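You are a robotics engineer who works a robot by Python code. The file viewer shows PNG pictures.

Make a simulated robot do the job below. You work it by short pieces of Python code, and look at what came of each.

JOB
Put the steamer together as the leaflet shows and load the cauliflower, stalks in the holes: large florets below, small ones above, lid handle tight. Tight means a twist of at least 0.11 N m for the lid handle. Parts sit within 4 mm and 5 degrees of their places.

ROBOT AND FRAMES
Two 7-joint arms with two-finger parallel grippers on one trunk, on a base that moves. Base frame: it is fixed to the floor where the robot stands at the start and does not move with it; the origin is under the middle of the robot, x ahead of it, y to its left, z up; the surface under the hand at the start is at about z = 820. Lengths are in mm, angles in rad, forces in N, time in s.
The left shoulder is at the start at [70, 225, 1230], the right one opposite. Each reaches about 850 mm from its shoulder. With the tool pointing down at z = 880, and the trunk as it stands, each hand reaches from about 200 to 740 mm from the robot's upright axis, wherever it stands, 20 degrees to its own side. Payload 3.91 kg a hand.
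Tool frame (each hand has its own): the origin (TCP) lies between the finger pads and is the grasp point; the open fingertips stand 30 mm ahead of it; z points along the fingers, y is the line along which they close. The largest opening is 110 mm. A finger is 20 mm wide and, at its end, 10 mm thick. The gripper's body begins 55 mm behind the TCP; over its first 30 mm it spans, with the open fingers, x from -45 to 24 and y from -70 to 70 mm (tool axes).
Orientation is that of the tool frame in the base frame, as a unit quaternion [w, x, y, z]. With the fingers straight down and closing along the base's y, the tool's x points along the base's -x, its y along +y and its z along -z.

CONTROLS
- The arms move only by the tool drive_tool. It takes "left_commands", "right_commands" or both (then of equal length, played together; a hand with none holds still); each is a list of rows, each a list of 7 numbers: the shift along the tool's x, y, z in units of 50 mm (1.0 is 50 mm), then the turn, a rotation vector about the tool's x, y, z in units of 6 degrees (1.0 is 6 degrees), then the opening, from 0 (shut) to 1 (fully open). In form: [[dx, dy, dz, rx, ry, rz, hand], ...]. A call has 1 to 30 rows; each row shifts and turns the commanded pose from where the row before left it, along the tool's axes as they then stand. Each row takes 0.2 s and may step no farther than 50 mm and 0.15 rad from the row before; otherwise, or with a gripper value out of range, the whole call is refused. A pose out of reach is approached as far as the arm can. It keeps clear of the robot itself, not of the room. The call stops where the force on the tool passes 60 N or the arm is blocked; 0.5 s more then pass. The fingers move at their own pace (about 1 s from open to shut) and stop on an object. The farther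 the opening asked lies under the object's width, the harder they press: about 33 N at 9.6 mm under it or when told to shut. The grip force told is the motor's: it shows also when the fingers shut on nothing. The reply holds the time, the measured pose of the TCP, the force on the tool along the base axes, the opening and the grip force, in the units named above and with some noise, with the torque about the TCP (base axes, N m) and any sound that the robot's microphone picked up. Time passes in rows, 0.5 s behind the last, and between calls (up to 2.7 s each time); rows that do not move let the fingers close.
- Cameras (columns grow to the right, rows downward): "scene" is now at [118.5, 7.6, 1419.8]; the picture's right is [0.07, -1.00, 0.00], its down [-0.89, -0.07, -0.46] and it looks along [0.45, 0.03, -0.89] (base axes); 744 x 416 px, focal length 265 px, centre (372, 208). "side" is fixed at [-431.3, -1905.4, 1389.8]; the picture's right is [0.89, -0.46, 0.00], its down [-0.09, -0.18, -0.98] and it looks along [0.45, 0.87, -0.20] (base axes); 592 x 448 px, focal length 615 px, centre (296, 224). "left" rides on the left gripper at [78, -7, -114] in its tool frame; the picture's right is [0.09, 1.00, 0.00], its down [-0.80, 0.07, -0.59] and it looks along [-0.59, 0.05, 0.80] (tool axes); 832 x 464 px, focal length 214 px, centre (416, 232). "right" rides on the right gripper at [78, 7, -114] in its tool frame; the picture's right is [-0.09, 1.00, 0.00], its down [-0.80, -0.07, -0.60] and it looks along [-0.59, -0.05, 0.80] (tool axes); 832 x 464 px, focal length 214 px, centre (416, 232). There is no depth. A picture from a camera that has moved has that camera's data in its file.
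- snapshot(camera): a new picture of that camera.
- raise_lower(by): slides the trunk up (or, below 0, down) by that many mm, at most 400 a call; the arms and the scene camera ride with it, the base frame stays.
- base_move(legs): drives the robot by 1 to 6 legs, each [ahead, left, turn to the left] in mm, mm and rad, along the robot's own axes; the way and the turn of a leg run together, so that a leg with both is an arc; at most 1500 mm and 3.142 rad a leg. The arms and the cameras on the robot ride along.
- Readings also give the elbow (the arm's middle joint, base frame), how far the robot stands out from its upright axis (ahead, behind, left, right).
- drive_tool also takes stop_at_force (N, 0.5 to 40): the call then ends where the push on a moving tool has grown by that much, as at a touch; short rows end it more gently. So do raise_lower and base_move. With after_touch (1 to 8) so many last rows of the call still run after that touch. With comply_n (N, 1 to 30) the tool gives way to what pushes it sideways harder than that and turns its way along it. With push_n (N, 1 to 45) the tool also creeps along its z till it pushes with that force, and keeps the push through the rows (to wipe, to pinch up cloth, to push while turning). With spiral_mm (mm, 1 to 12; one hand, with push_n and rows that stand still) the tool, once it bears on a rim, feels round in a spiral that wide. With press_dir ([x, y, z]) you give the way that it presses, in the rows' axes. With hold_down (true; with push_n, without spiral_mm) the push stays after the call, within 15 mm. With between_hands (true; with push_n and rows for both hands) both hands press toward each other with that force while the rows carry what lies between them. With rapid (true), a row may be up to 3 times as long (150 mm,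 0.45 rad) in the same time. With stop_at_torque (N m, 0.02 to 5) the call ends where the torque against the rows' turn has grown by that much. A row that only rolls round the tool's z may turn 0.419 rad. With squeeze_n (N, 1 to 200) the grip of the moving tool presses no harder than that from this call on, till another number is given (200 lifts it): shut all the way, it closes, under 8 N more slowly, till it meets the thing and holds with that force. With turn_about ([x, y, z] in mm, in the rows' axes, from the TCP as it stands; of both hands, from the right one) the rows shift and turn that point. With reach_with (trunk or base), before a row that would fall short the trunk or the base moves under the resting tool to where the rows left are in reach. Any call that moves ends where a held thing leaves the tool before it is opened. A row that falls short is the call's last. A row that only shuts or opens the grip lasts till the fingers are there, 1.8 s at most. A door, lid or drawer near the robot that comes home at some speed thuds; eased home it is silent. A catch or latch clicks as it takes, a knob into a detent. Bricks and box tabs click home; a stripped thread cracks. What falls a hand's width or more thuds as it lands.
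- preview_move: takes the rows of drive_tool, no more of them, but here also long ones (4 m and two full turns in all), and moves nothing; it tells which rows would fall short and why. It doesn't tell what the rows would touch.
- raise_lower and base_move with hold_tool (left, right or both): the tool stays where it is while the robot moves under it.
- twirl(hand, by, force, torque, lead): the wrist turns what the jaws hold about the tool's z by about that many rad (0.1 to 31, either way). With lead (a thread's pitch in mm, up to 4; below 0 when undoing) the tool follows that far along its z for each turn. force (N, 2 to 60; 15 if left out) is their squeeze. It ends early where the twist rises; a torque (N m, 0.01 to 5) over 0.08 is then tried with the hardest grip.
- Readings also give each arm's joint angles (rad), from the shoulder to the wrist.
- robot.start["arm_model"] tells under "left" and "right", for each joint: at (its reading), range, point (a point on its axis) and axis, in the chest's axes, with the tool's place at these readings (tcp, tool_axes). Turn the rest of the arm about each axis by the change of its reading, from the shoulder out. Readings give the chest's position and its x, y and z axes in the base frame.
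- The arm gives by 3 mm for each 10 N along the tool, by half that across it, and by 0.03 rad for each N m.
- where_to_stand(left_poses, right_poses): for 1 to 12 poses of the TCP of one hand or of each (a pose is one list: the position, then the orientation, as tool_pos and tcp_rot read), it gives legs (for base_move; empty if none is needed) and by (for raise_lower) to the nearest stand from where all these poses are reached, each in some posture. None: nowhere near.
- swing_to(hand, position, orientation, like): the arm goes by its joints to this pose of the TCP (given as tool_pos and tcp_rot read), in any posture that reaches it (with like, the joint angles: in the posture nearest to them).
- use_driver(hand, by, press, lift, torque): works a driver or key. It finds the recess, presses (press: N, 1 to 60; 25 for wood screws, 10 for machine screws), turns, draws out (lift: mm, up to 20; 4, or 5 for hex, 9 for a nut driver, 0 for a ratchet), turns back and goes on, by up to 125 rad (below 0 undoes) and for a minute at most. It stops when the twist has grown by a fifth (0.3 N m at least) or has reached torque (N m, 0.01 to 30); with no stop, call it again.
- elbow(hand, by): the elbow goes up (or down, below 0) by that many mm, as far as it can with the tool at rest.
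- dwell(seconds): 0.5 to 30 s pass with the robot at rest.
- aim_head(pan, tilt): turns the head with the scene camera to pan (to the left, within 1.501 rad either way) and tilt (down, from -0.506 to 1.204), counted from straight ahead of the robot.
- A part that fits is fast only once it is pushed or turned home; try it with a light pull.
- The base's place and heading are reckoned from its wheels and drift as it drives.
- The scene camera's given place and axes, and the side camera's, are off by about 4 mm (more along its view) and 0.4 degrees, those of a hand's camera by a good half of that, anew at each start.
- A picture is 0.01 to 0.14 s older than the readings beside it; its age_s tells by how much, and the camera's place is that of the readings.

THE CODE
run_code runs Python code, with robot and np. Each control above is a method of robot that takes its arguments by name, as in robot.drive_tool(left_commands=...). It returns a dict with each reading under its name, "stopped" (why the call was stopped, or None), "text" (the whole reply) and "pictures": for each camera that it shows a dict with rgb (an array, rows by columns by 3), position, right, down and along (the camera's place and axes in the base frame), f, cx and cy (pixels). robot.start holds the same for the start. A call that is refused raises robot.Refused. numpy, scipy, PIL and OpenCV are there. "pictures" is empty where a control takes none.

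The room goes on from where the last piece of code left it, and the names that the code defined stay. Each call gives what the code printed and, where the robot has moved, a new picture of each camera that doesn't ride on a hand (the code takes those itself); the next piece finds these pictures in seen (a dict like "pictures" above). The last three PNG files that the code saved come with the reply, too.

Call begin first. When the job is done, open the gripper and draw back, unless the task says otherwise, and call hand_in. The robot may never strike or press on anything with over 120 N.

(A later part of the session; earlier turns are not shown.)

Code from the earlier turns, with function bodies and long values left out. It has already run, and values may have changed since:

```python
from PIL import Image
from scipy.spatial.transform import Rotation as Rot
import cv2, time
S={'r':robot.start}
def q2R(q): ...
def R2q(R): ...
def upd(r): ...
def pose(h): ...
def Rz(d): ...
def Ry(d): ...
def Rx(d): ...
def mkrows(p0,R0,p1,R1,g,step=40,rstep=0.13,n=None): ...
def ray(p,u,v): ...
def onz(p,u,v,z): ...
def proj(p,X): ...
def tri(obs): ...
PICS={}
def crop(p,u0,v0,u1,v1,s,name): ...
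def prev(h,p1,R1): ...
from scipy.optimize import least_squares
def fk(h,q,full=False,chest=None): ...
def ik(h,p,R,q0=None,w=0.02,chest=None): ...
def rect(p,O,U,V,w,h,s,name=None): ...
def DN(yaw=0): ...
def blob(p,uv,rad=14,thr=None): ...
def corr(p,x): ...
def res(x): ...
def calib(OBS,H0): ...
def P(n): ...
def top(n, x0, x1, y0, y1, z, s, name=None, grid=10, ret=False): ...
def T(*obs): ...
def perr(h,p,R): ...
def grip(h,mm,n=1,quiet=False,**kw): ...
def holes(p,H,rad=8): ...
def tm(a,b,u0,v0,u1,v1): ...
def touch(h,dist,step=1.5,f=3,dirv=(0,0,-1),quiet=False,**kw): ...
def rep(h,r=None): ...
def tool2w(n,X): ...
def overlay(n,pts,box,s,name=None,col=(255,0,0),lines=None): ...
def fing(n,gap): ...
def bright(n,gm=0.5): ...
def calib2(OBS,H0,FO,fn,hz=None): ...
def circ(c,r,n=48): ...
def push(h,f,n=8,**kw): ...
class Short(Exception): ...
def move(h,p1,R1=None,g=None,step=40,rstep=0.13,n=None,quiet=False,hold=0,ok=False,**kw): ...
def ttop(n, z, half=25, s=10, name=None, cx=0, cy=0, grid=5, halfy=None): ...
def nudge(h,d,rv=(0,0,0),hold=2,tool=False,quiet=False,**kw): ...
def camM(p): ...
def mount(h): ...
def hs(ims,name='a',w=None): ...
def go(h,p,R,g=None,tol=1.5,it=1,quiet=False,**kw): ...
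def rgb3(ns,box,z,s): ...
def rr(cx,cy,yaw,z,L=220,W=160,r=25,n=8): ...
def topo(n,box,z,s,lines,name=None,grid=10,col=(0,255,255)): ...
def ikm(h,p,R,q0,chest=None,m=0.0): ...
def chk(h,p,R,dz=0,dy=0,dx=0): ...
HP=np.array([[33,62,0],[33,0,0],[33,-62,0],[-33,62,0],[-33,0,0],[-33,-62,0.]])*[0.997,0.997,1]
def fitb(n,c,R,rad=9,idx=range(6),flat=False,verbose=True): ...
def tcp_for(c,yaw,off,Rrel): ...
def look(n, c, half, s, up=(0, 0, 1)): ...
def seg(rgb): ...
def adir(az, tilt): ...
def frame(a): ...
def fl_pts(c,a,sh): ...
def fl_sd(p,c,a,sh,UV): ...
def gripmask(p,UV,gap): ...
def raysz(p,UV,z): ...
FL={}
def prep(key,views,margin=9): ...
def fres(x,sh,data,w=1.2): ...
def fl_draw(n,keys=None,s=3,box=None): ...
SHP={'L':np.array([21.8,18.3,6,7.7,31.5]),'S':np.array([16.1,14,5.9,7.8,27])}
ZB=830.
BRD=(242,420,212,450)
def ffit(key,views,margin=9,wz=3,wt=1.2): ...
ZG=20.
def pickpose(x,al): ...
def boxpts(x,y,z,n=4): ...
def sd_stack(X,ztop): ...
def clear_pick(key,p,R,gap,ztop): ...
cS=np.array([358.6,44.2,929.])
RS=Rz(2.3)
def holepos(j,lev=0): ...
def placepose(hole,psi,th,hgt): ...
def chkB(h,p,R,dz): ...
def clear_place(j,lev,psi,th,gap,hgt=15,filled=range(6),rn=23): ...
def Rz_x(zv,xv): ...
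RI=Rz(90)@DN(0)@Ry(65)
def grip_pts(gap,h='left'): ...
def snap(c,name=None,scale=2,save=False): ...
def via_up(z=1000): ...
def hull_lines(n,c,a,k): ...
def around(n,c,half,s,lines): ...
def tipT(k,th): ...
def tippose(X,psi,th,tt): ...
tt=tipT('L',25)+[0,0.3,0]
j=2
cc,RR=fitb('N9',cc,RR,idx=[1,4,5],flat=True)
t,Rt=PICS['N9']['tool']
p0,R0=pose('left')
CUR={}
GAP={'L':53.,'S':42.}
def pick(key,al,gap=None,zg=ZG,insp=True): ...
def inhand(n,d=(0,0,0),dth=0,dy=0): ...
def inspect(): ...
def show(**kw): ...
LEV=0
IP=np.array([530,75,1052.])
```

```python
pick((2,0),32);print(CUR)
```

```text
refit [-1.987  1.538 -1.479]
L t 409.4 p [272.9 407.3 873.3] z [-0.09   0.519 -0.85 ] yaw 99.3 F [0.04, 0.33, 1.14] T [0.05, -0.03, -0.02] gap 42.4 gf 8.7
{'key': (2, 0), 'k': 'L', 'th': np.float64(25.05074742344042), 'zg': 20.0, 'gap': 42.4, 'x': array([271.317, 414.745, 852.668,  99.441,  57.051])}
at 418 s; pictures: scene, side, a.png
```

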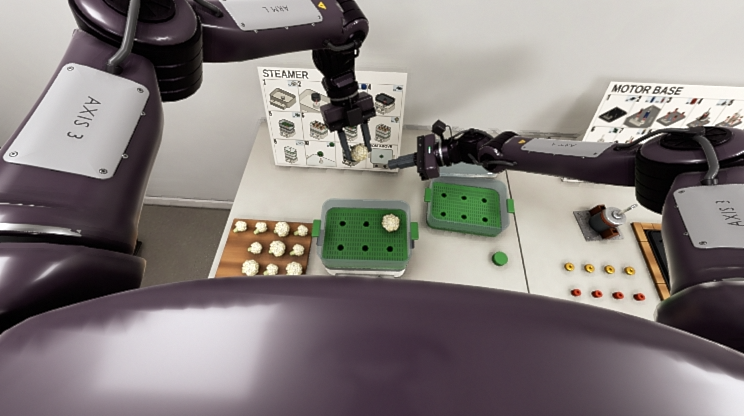

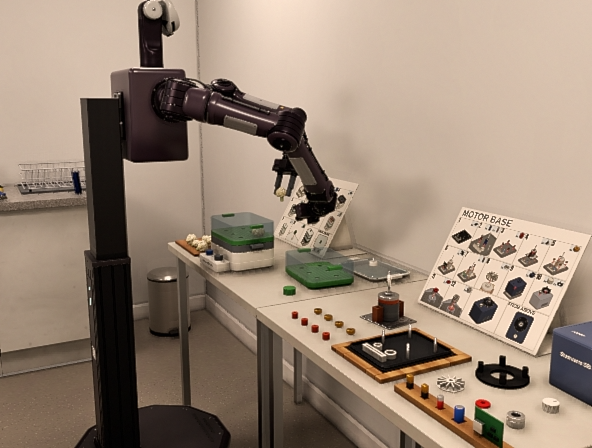

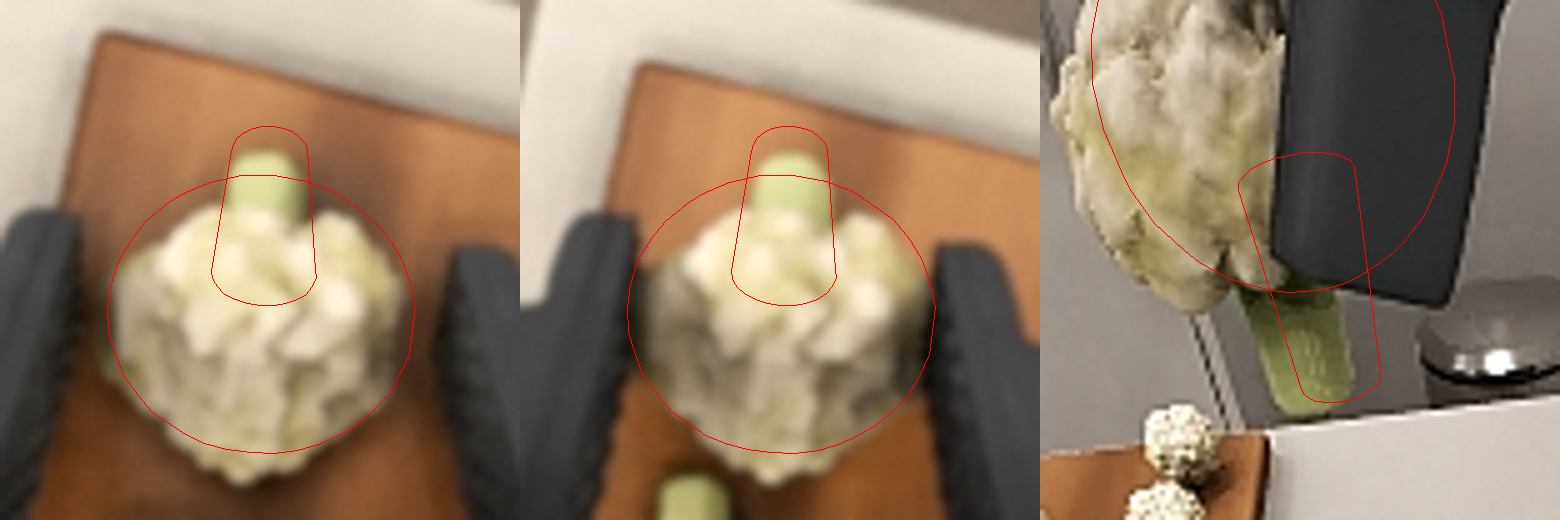

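```python
def stalkR(rgb):
    a=rgb.astype(float)+3;r,g,b=a[...,0],a[...,1],a[...,2];sg=lambda x:1/(1+np.exp(-np.clip(x,-30,30)))
    return sg((g/b-1.25)/0.05)*sg((g/r-0.97)/0.015)
def roi(p,Q,margin):
    Q=proj(p,Q);lo=np.maximum(Q.min(0)-margin,0).astype(int);hi=np.minimum(Q.max(0)+margin,[831,300]).astype(int)
    uu,vv=np.meshgrid(np.arange(lo[0],hi[0]),np.arange(lo[1],hi[1]));return np.stack([uu.ravel(),vv.ravel()],1)+.5,(slice(lo[1],hi[1]),slice(lo[0],hi[0]))
def fit_inhand(nl='Q3',useR=True):
    sh=SHP[CUR['k']];x=np.zeros(8);pl=P(nl);pr=P('Q5');soft=lambda d,w:1/(1+np.exp(np.clip(d/w,-20,20)))
    for it,w in enumerate((3,1.5,1.2)):
        c,a=inhand(nl,x[:3],x[3],x[4]);UV,sl=roi(pl,np.vstack(fl_pts(c,a,sh)),12);m=1-seg(pl['rgb'][sl])[2].ravel()
        G=raysz(pl,UV,ZB);ok=((G[:,0]>BRD[0])&(G[:,0]<BRD[1])&(G[:,1]>BRD[2])&(G[:,1]<BRD[3]))|(m<0.1);ok&=~gripmask(pl,UV,CUR['gap'])
        sH,sS=fl_sd(pl,c,a,sh,UV);ok&=np.abs(np.minimum(sH,sS))<10
        for k2,g in FL.items():
            if not g.get('gone'): ok&=np.minimum(*fl_sd(pl,g['x'][:3],adir(*g['x'][3:5]),SHP[g['k']],UV))>4
        UV,m=UV[ok],m[ok];wl=np.where((sS<sH)[ok],1.0,0.4)
        if useR:
            c,a=inhand('Q4',x[:3],x[3],x[4]);c=c+x[5:];U2,sl=roi(pr,fl_pts(c,a,sh)[1],16);m2=stalkR(pr['rgb'][sl]).ravel()
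            e=proj(pr,c+a*sh[4]);s0=proj(pr,c+a*(sh[4]-9));dv=(e-s0)/np.linalg.norm(e-s0)
            ok=((U2-s0)@dv>0)&(fl_sd(pr,c,a,sh,U2)[1]<14);U2,m2=U2[ok],m2[ok]
        def res(x):
            c,a=inhand(nl,x[:3],x[3],x[4]);r=[(soft(np.minimum(*fl_sd(pl,c,a,sh,UV)),w)-m)*wl,x[:3]*[0.1,0.8,0.1],x[3:5]*0.25,x[5:]*2]
            if useR:
                c,a=inhand('Q4',x[:3],x[3],x[4]);r.append(soft(fl_sd(pr,c+x[5:],a,sh,U2)[1],w)-m2)
            return np.concatenate(r)
        x=least_squares(res,x,max_nfev=20).x
    th=np.radians(CUR['th']+x[3]);a=np.array([np.sin(th),np.radians(x[4]),np.cos(th)]);a/=np.linalg.norm(a)
    CUR['a']=a;CUR['tt']=np.array([0,0,CUR['zg']])+x[:3]+a*sh[4];print('inhand',x.round(1),'tip',CUR['tt'].round(1),'th %.1f'%np.degrees(th))
    ims=[]
    for n,m,o in(('Q2','Q2',0),(nl,nl,0))+((('Q4','Q5',1),) if useR else ()):
        c,a=inhand(n,x[:3],x[3],x[4]);c=c+x[5:]*o;ims.append(around(m,c+a*10,52,5,hull_lines(m,c,a,CUR['k'])))
    hs(ims);return x
fit_inhand();
```

```text
inhand [-4.3  0.9  1.5 -1.  -0.3 -0.2  0.1  0.1] tip [ 8.5  0.7 50.3] th 24.1
at 418 s; pictures: a.png
```

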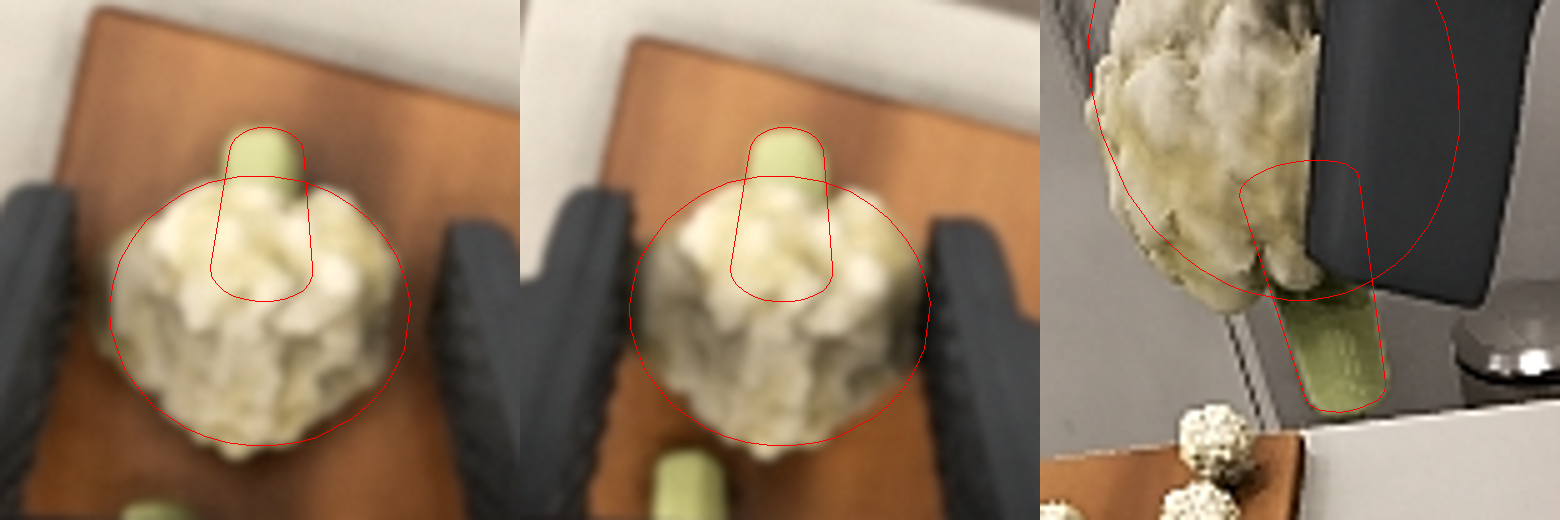

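```python
FILLED={0:[2],1:[]}
def alignR(psi):
    R=DN(psi)@Ry(-np.degrees(np.arctan2(CUR['a'][0],CUR['a'][2])));v=R@CUR['a'];ax=np.cross(v,[0,0,-1.]);return Rot.from_rotvec(ax).as_matrix()@R
def place(j,psi=92,release=True):
    tt=CUR['tt'];R=alignR(psi);H=holepos(j,LEV);empty=[k for k in range(6) if k not in FILLED[LEV]]
    p0,R0=pose('left');top_=H[2]+82
    if p0[0]>480:
        move('left',[p0[0]-10,p0[1]+50,max(p0[2]+20,top_+62)],R0,quiet=True)
    move('left',H+[0,0,82]-R@tt,R,quiet=True)
    go('left',H+[0,0,20]-R@tt,R,step=15,quiet=True)
    cc,RR=cS+[0,0,67*LEV],RS
    for it in range(3):
        snap('left','Q6');cc2,RR2=fitb('Q6',cc,RR,idx=empty,flat=True,verbose=(it==0))
        t,Rt=PICS['Q6']['tool'];e=t+Rt@tt-(cc2+RR2@HP[j]);print('tip-hole',e.round(1))
        if np.abs(e[:2]).max()>6: raise Short('hole far off')
        if np.hypot(*e[:2])<1.0 or it==2: break
        nudge('left',[-0.85*e[0],-0.85*e[1],0],quiet=True)
    zoff=pose('left')[0][2]-e[2]
    nudge('left',[-0.6*e[0],-0.6*e[1],5-e[2]],quiet=True,hold=1)
    r=touch('left',28,step=1,f=2.5,quiet=True);depth=zoff-pose('left')[0][2]
    print('depth %.1f'%depth,'stop' if r['stopped'] else 'no stop',r['left_wrist_force'],'heard' if 'heard' in r['text'] else '')
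    snap('left','Q7');ims=[overlay(n,[],(350,100,480,250),3) for n in('Q6','Q7')]
    if depth<10: hs(ims);raise Short('not deep enough')
    if release: letgo(j,ims)
def letgo(j,ims=[]):
    grip('left',CUR['gap']+8,n=2,quiet=True);snap('left','Q8')
    p0,R0=pose('left')
    move('left',p0+[0,0,35],R0,step=7,hold=1,quiet=True);snap('left','Q9')
    move('left',p0+[0,0,80],R0,step=25,quiet=True);FILLED[LEV].append(j)
    hs(ims+[overlay(n,[],(350,100,480,250),3) for n in('Q8','Q9')],'b')
place(5)
```

```text
basket Q6 [1, 4, 5] [358.631  42.59  929.547] rpy [-0.001  0.     2.266] res 0.21
tip-hole [ 1.6  3.3 20.8]
tip-hole [-0.9 -0.4 20.8]
depth 16.1 stop [0.2, -0.7, -0.7]
at 435 s; pictures: scene, side, b.png
```

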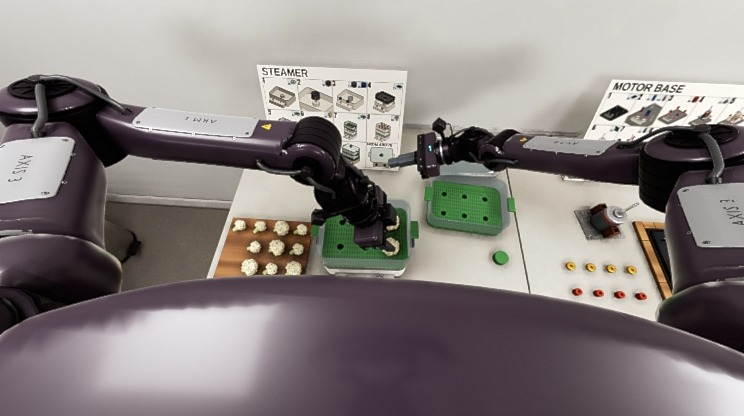

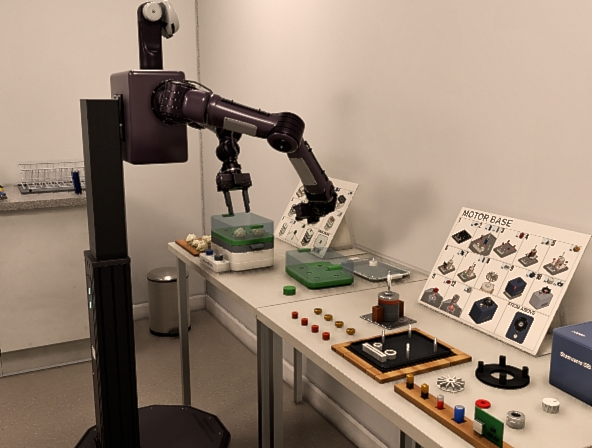

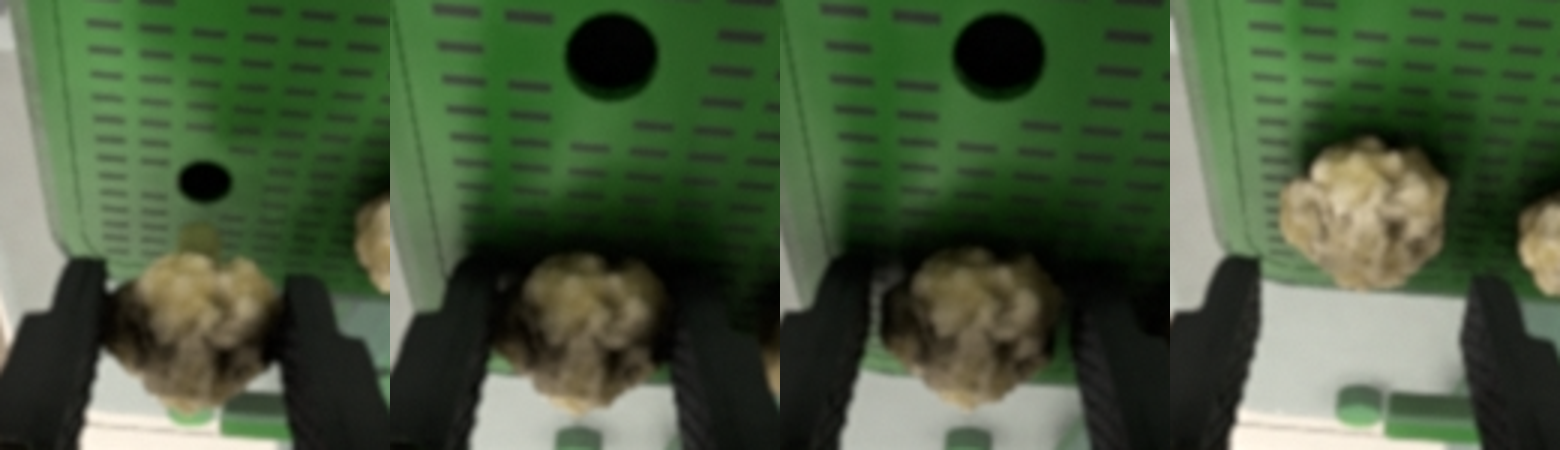

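```python
GAP={'L':52.,'S':41.}
def relmove(h,n,p,R,**kw):
    # move by the difference between (p,R) and the tool pose that belongs to picture n
    t,Rt=PICS[n]['tool'];p0,R0=pose(h);return move(h,p0+(p-t),R@Rt.T@R0,**kw)
def refit(key,n,lim=(5,5,10)):
    f=FL[key];xo=f['x'].copy();sh=SHP[f['k']];data=prep(key,[n])
    if not data: print('no data');return xo
    s=least_squares(lambda d:np.r_[fres(xo+[d[0],d[1],0,d[2],0],sh,data),d[:2]*0.3,d[2]*0.3],np.zeros(3));d=np.clip(s.x,-np.array(lim),lim);print('refit',s.x.round(1))
    return xo+[d[0],d[1],0,d[2],0]
def pick(key,al,gap=None,zg=ZG,insp=True,dy=0):
    f=FL[key];k=f['k'];gap=gap or GAP[k];sh=SHP[k]
    R=DN(f['x'][3])@Ry(al);p=f['x'][:3]-R@[0,0,zg]
    p0,R0=pose('left')
    if p0[1]<200: move('left',[400,300,max(p0[2],1050 if LEV==0 else 1110)],DN(90),quiet=True,g=gap/110)
    pre=p-R[:,2]*25+[0,0,22]
    move('left',pre+[0,10,50],R,quiet=True,g=gap/110)
    go('left',pre,R,quiet=True,it=0,step=20);snap('left','Q1')
    xo=refit(key,'Q1');R=DN(xo[3])@Ry(al);p=xo[:3]-R@[0,-dy,zg]
    r=relmove('left','Q1',p-R[:,2]*14+[0,0,4],R,step=8,quiet=True,stop_at_force=3,hold=1)
    if r['stopped']: rep('left');raise Short('touched on the way in')
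    snap('left','Q2');f['x']=xo;x2=refit(key,'Q2',(3,3,0));p=x2[:3]-R@[0,-dy,zg]
    r=relmove('left','Q2',p,R,step=4,stop_at_force=3,hold=2,quiet=True)
    if r['stopped']: rep('left');raise Short('touched on the way in')
    snap('left','Q2')
    grip('left',0,n=2,squeeze_n=8,quiet=True)
    p0,R0=pose('left')
    move('left',p0+[0,0,10]-R[:,2]*3,R0,step=6,hold=1,quiet=True)
    snap('left','Q3');f['gone']=True
    CUR.update(key=key,k=k,th=xo[4]-al,zg=zg,gap=S['r']['left_finger_gap'],x=xo);print('gap',CUR['gap'])
    if CUR['gap']<1.6*sh[0]: raise Short('no floret in hand?')
    move('left',p0+[0,0,45]-R[:,2]*10,R0,step=15,quiet=True)
    if insp: inspect();fit_inhand()
pick((2,1),32)
```

```text
refit [-1.7 -0.8 -1.6]
refit [0.6 1.1 0.7]
gap 42.0
inhand [-1.8  0.8  3.3  0.2 -0.2 -0.3  0.1  0.2] tip [10.7  0.7 52.2] th 23.4
at 454 s; pictures: scene, side, a.png
```

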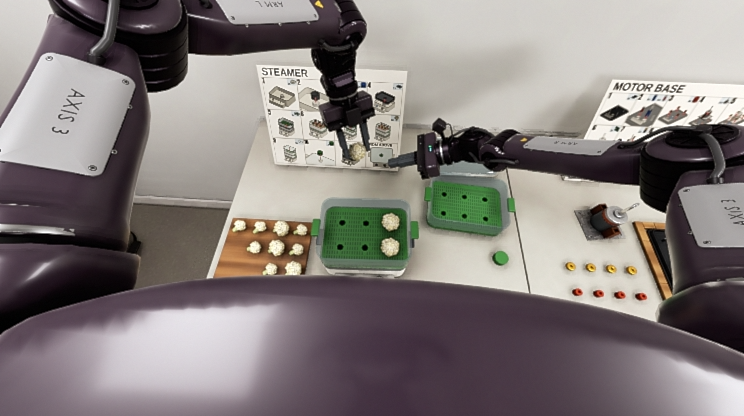

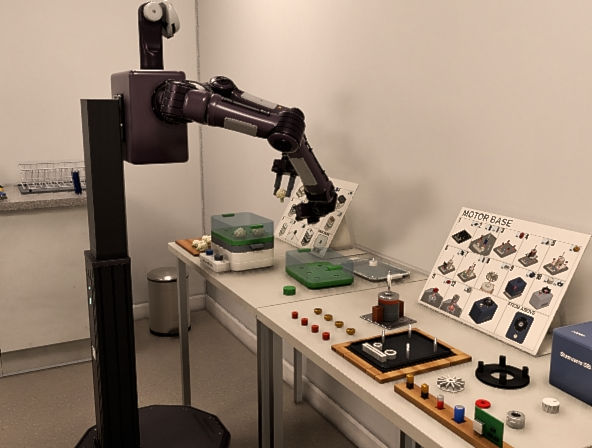

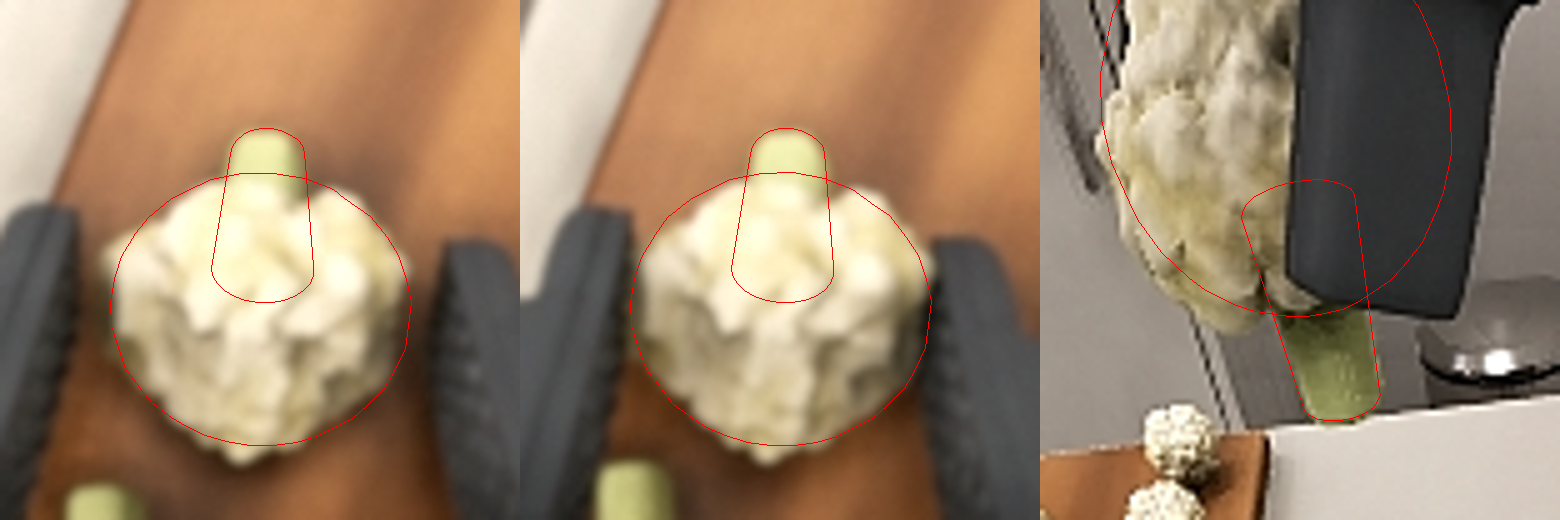

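```python
place(1)
NOM={'L':(851.,56.5),'S':(845.5,63.5)}
for key,f in FL.items():
    if f.get('gone') or f['k']!='L': continue
    print(key,f['x'].round(1),[(al,{k:float(v) for k,v in clear_pick(key,*pickpose(f['x'],al),51,981).items()}) for al in(0,22,27)])
for th in(25,30,34): print(th,[clear_place(j,0,92,th,50,17) for j in range(6)])
```

```text
basket Q6 [0, 1, 3, 4] [357.46   44.148 928.193] rpy [-0.001 -0.001  2.348] res 0.12
tip-hole [ 3.8  2.4 20.2]
tip-hole [-0.3 -0.1 20.6]
depth 17.0 stop [0.0, 0.5, -0.3] 
(0, 2) [392.1 292.  851.8  98.3  57.6] [(0, {'stack': 64.7, 'neigh': -4.5, 'board': 11.8}), (22, {'stack': 12.2, 'neigh': -2.8, 'board': 8.8}), (27, {'stack': 2.0, 'neigh': -2.4, 'board': 8.4})]
(1, 2) [334.3 292.3 852.9 106.8  56.6] [(0, {'stack': 68.6, 'neigh': -3.8, 'board': 12.9}), (22, {'stack': 17.0, 'neigh': -6.8, 'board': 9.9}), (27, {'stack': 8.9, 'neigh': -7.4, 'board': 9.4})]
(2, 3) [277.6 233.4 853.5 127.1  55.6] [(0, {'stack': 26.6, 'neigh': 7.2, 'board': 13.5}), (22, {'stack': -19.9, 'neigh': 5.8, 'board': 10.5}), (27, {'stack': -28.1, 'neigh': 4.9, 'board': 10.1})]
25 ['3/6/3', '3/6/3', '3/6/3', '3/6/3', '3/6/3', '3/6/3']
30 ['2/6/3', '3/6/3', '3/6/3', '2/6/3', '3/6/3', '3/6/3']
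34 ['1/6/3', '3/6/3', '3/6/3', '1/6/3', '3/6/3', '3/6/3']
at 470 s; pictures: scene, side, b.png
```

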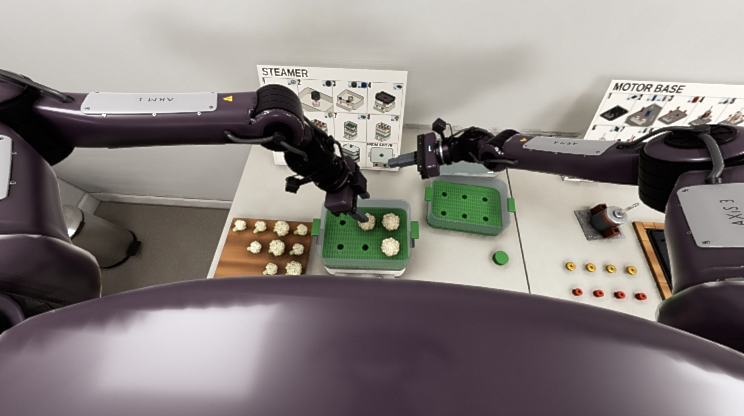

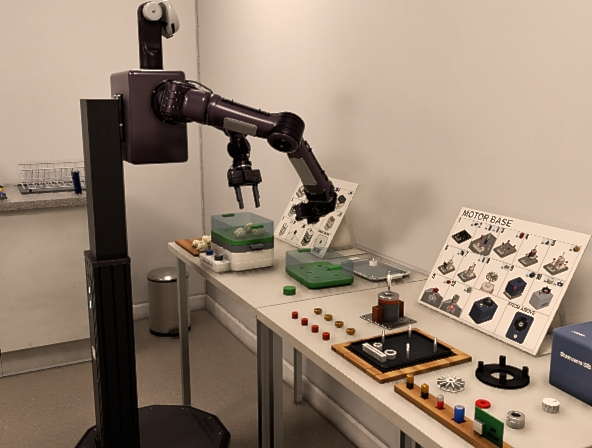

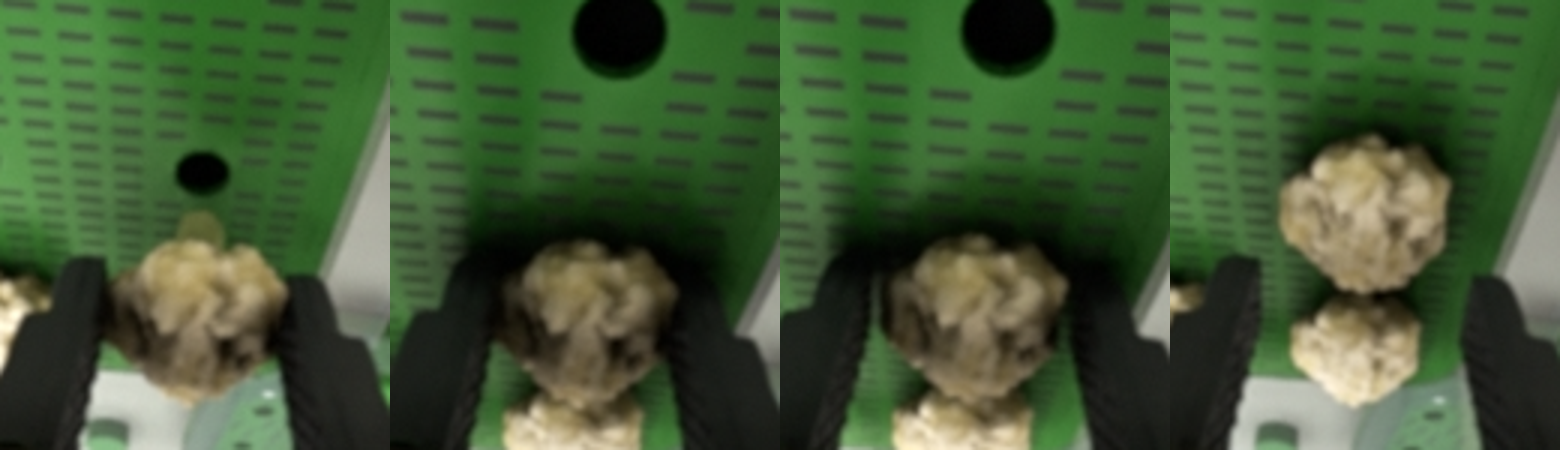

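```python
def shift(key,xy,az,dy=0,gap=None,zg=19):
    f=FL[key];f['x'][2]=NOM[f['k']][0];f['x'][4]=NOM[f['k']][1]
    pick(key,0,gap=gap,zg=zg,insp=False,dy=dy)
    tz=PICS['Q2']['tool'][0][2]
    p0,R0=pose('left');move('left',[p0[0],p0[1],930],R0,quiet=True)
    R=DN(az);move('left',[xy[0],xy[1],930],R,quiet=True)
    go('left',[xy[0],xy[1],tz+8],R,step=20,quiet=True,it=0)
    snap('left','Q6');t,Rt=PICS['Q6']['tool'];dz=t[2]-tz
    r=touch('left',dz+0.5,step=1,f=2,quiet=True)
    snap('left','Q7');t,Rt=PICS['Q7']['tool'];print('set down dz %.1f'%(t[2]-tz),r['stopped'] is not None)
    grip('left',CUR['gap']+12,n=2,quiet=True);snap('left','Q8')
    p0,R0=pose('left');move('left',p0+[0,0,45],R0,step=12,quiet=True,hold=1);snap('left','Q9')
    f['x']=np.array([t[0],t[1],NOM[f['k']][0],az,NOM[f['k']][1]]);f['gone']=False
    f['x']=refit(key,'Q9',(8,8,25));f['x']=refit(key,'Q9',(8,8,25));print(f['x'].round(1))
    hs([overlay(n,[],(350,110,480,260),3) for n in('Q2','Q3','Q8')]+[fl_draw('Q9',s=3,box=(350,110,480,260))],'b')
print(DN(98)[:,1])
shift((0,2),(300,400),105,dy=2,gap=52)
```

```text
[0.99  0.139 0.   ]
refit [-0.8 -1.2 -1.7]
refit [0.4 1.1 1.8]
gap 42.0
set down dz 0.3 True
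refit [ 0.4 -0.7  0.2]
refit [ 0. -0.  0.]
[304.6 397.2 851.  105.3  56.5]
at 491 s; pictures: scene, side, b.png
```

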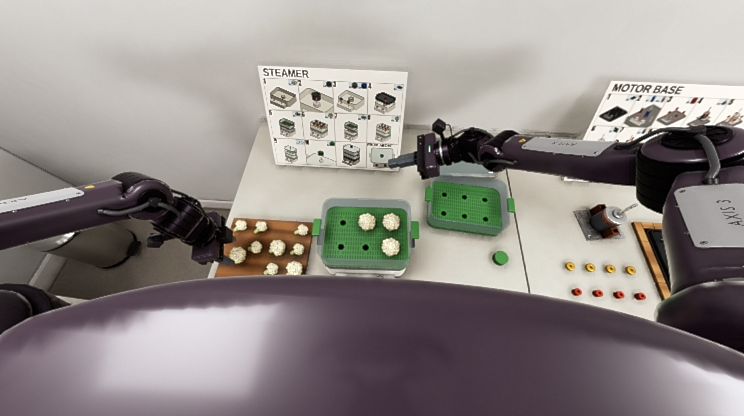

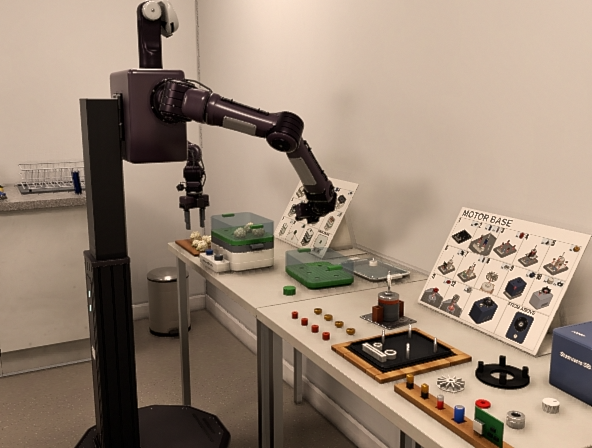

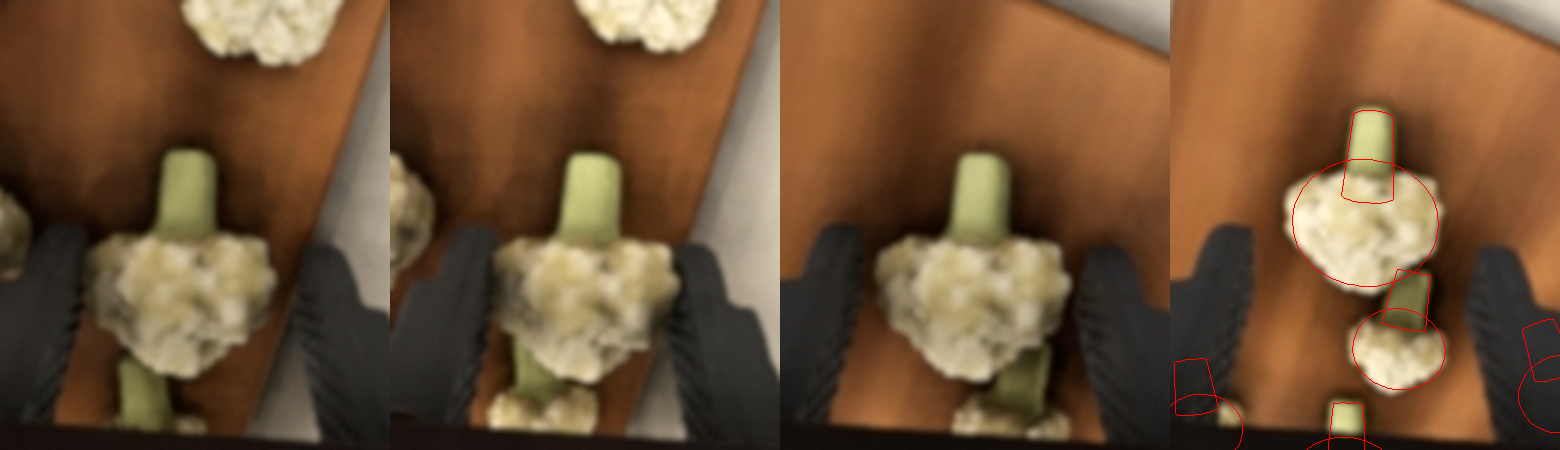

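```python
def cp(key,al,gap=None): 
    f=FL[key];print(key,{k:float(v) for k,v in clear_pick(key,*pickpose(f['x'],al),gap or GAP[f['k']],981+67*LEV).items()})
cp((0,2),32)
pick((0,2),32)
```

```text
(0, 2) {'stack': 76.9, 'neigh': 15.8, 'board': 7.2}
refit [-0.1  0.4  1.5]
refit [-0.6  1.5  0.3]
gap 42.0
inhand [ 2.6  1.2 -3.7 -1.1 -2.5 -0.1  0.1  0.2] tip [15.  -0.1 45.2] th 23.4
at 509 s; pictures: scene, side, a.png
```

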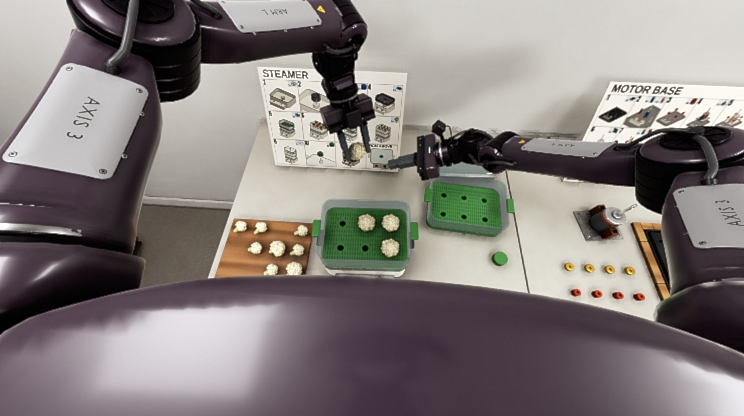

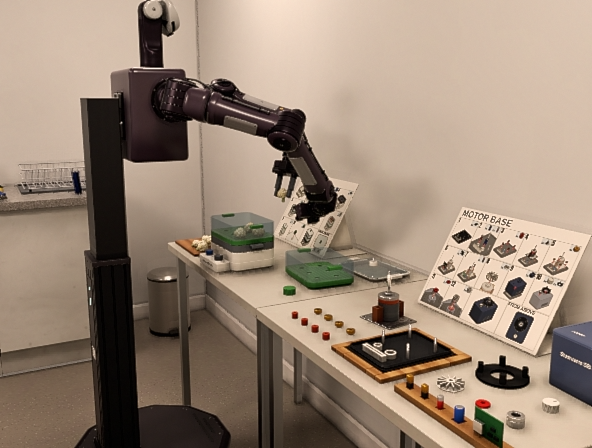

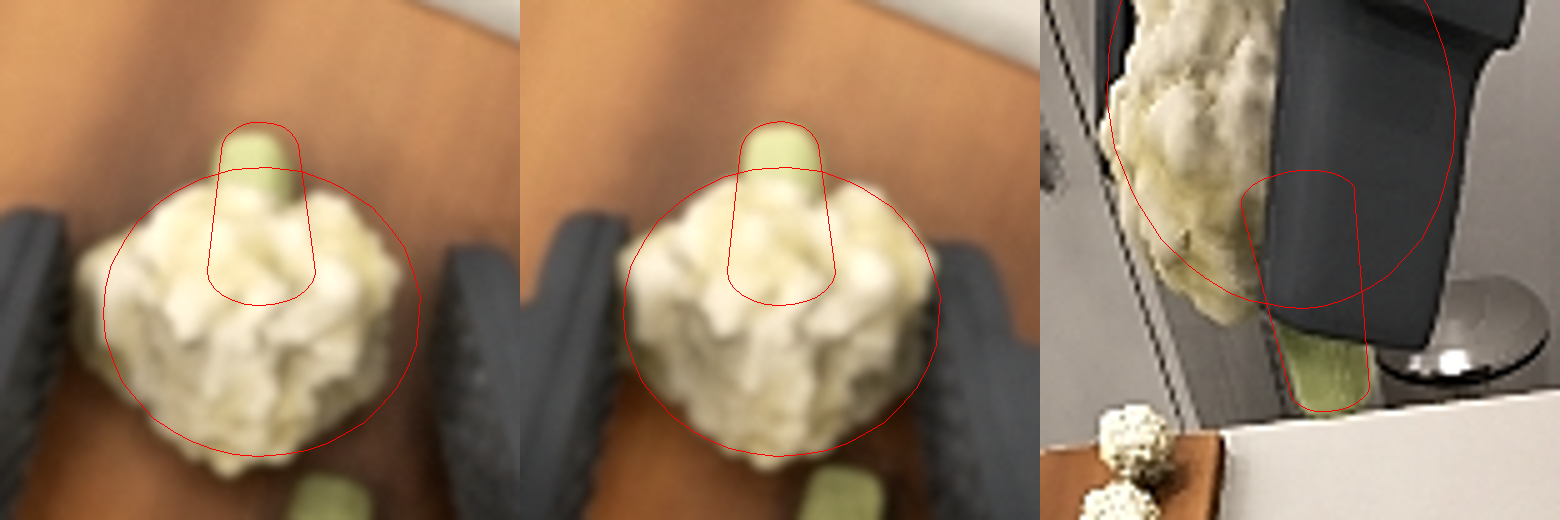

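```python
place(4)
Image.open('b.png').save('c.png')
NOM={'L':(852.,56.5),'S':(846.,63.5)}
cp((1,2),0)
shift((1,2),(296,402),105,dy=1.5,gap=52)
```

```text
basket Q6 [0, 3, 4] [356.359  43.733 929.819] rpy [-0.001  0.     2.383] res 0.17
tip-hole [ 1.6  1.3 18.8]
tip-hole [-1.8  0.7 19.8]
tip-hole [-0.4 -1.  19.5]
depth 14.7 stop [0.2, 0.6, 0.4] 
(1, 2) {'stack': 68.6, 'neigh': 4.9, 'board': 12.9}
refit [-1.9 -0.7 -0.7]
refit [0.1 0.9 1.7]
gap 41.7
set down dz 0.3 True
refit [-0.9  0.4 -0.5]
refit [-0.  0. -0.]
[298.8 402.  852.  104.5  56.5]
at 544 s; pictures: scene, side, c.png, b.png
```

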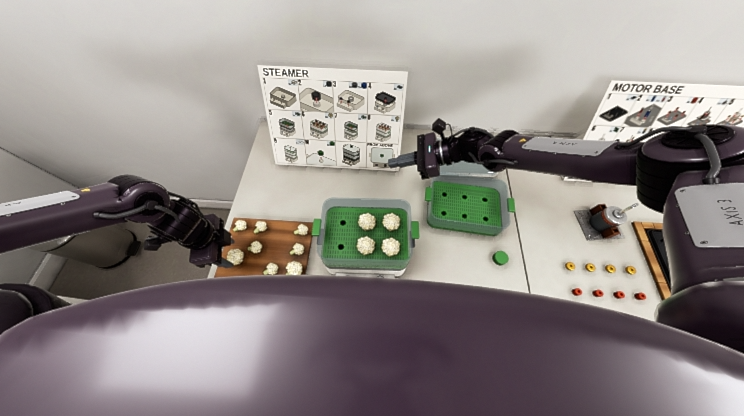

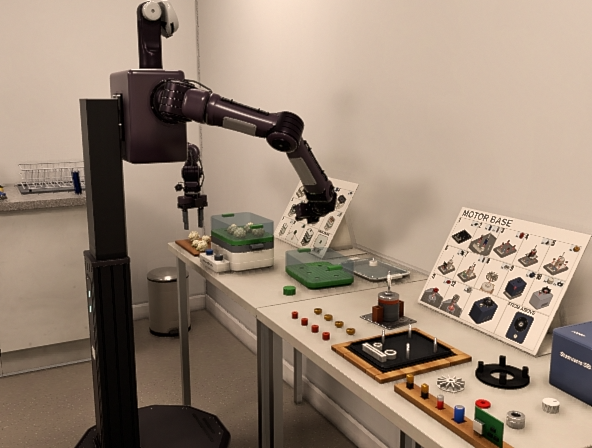

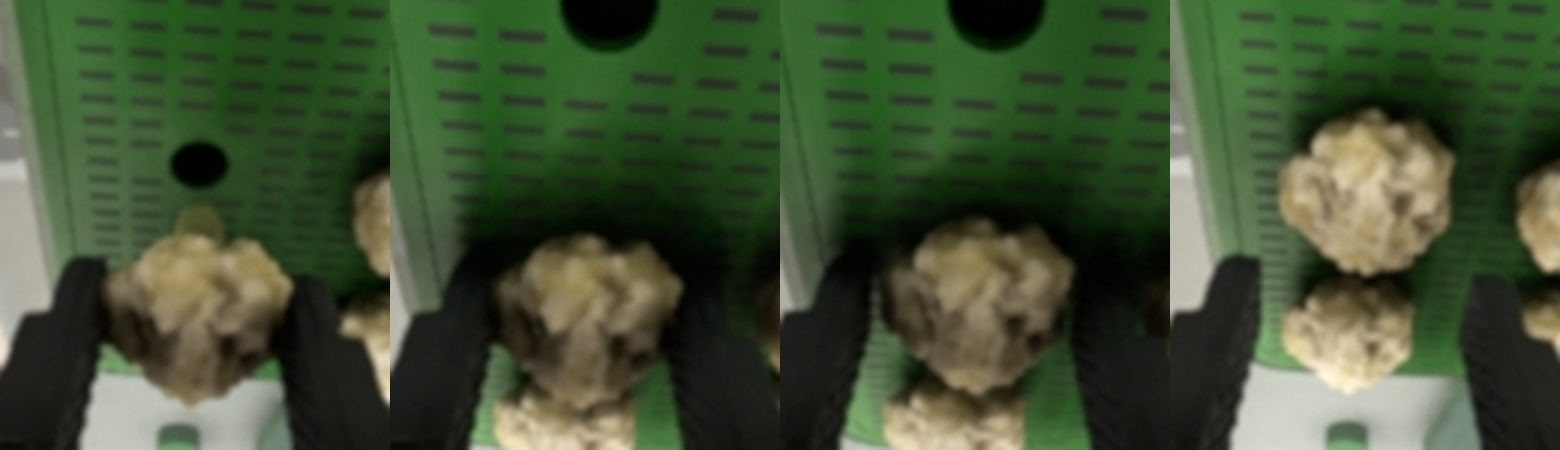

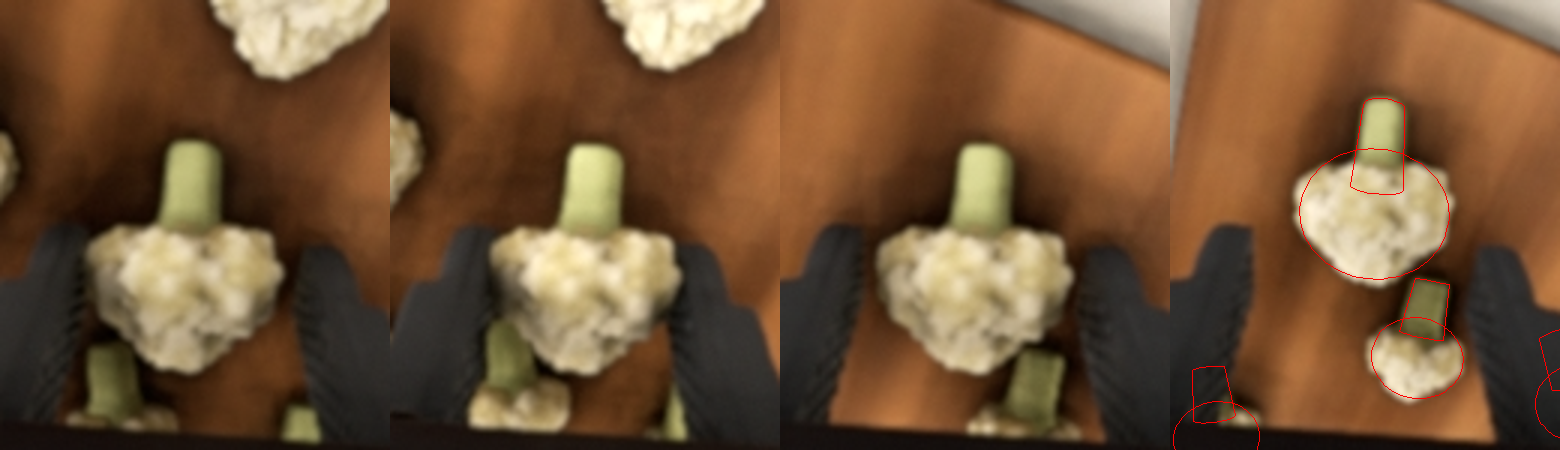

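```python
pick((1,2),32,zg=22)
```

```text
refit [0.2 1.2 1.9]
refit [-0.3  0.6  0.4]
gap 42.4
inhand [-1.4  0.5  0.5  1.   0.6 -0.1  0.1  0. ] tip [12.2  0.8 50.9] th 25.5
at 561 s; pictures: scene, side, a.png
```

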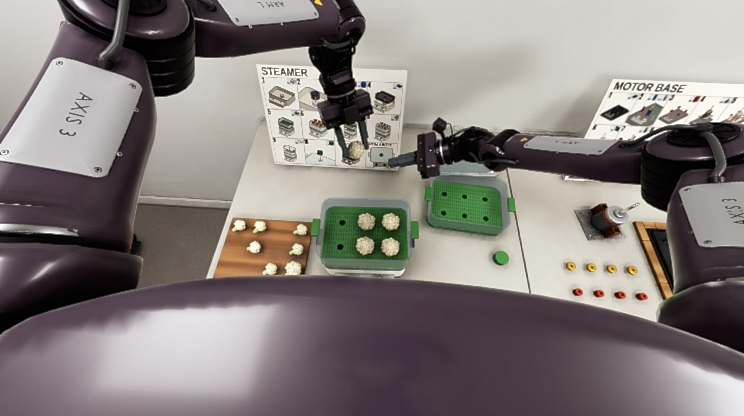

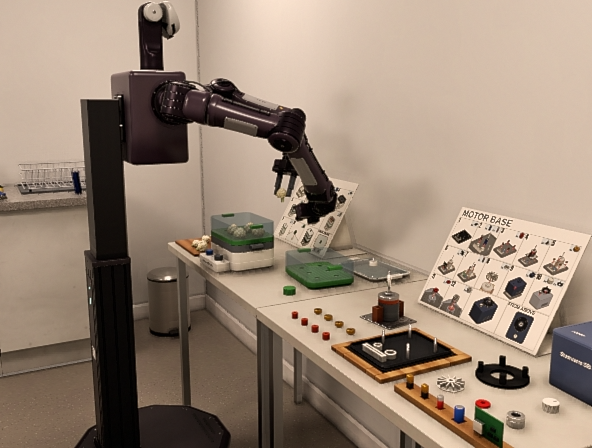

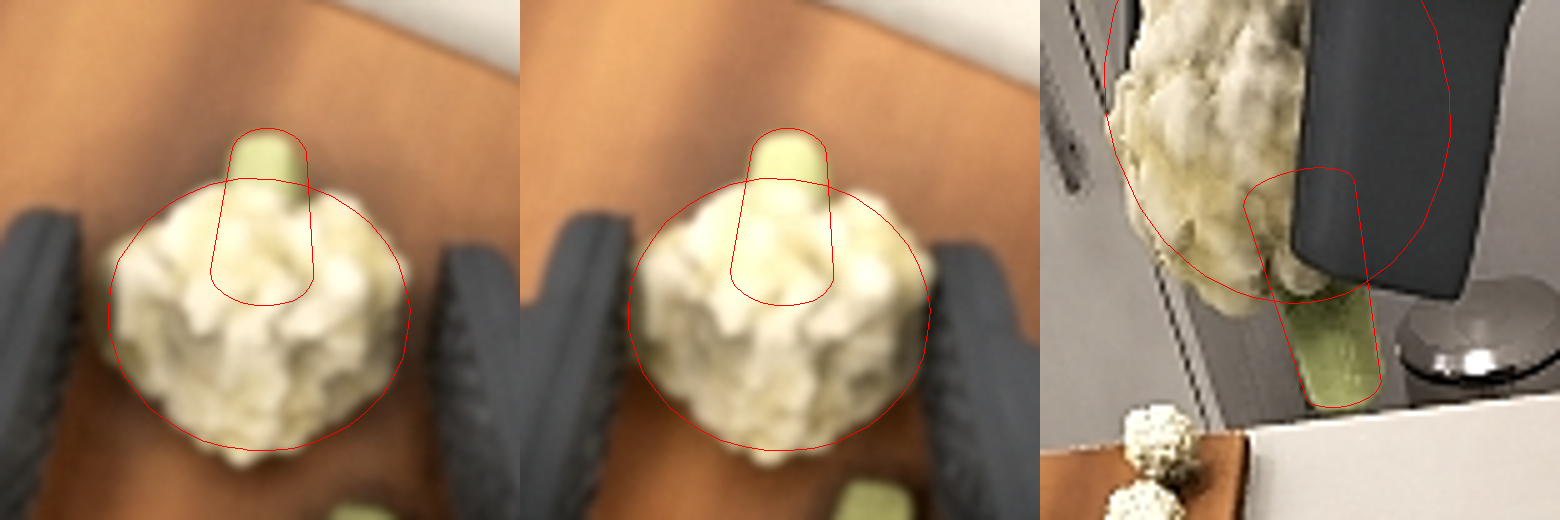

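```python
place(0)
```

```text
Traceback (most recent call last):
  File "code87", line 2, in <module>
    place(0)
    ~~~~~^^^
  File "code80", line 14, in place
    snap('left','Q6');cc2,RR2=fitb('Q6',cc,RR,idx=empty,flat=True,verbose=(it==0))
                              ~~~~^^^^^^^^^^^^^^^^^^^^^^^^^^^^^^^^^^^^^^^^^^^^^^^^
  File "code60", line 15, in fitb
    s=least_squares(f,np.zeros(6));c2=c+s.x[:3];R2=Rot.from_rotvec(s.x[3:]).as_matrix()@R
  File "code60", line 14, in f
    return np.r_[np.concatenate([proj(p,c+x[:3]+RR@HP[j])-uv for j,uv in obs]),x[3:5]*(1000 if flat else 0.5),x[2]*(0.3 if flat else 0.001),x[5]*0.1]
                 ~~~~~~~~~~~~~~^^^^^^^^^^^^^^^^^^^^^^^^^^^^^^^^^^^^^^^^^^^^^^^
ValueError: need at least one array to concatenate
at 568 s; pictures: scene, side
```

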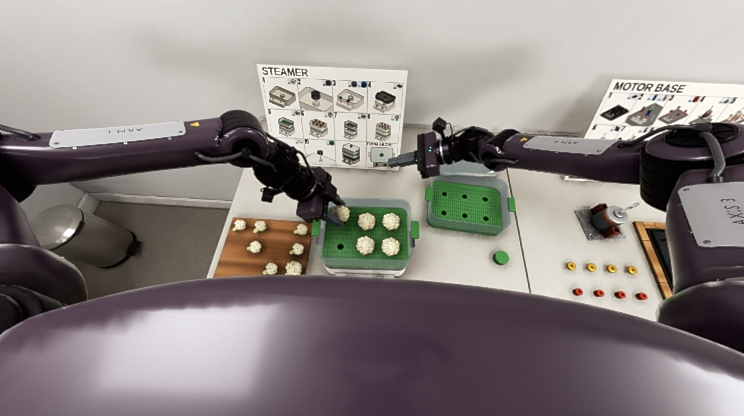

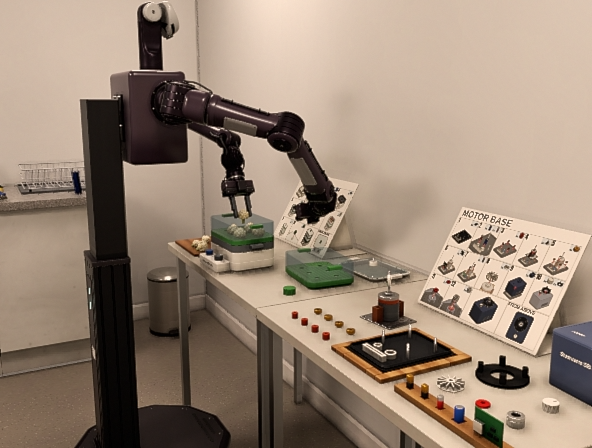

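```python
overlay('Q6',[],(250,60,600,260),4.5,'a',lines=[circ(holepos(k),8.4) for k in (0,3)]);
p=P('Q6')
for j in(0,3):
    X=holepos(j);uv=proj(p,X);d=X-p['position'];dep=d@p['along'];print(uv,blob(p,uv,9),np.pi*8.4**2*p['f']**2*abs(d[2])/dep**3)
```

```text
[417.776 156.922] (array([416.476, 153.898]), np.float64(35.57704918032787)) 245.86556474352545
[338.434 149.281] (array([337.076, 151.393]), np.float64(146.32505353319056)) 257.67974918440797
at 568 s; pictures: a.png
```

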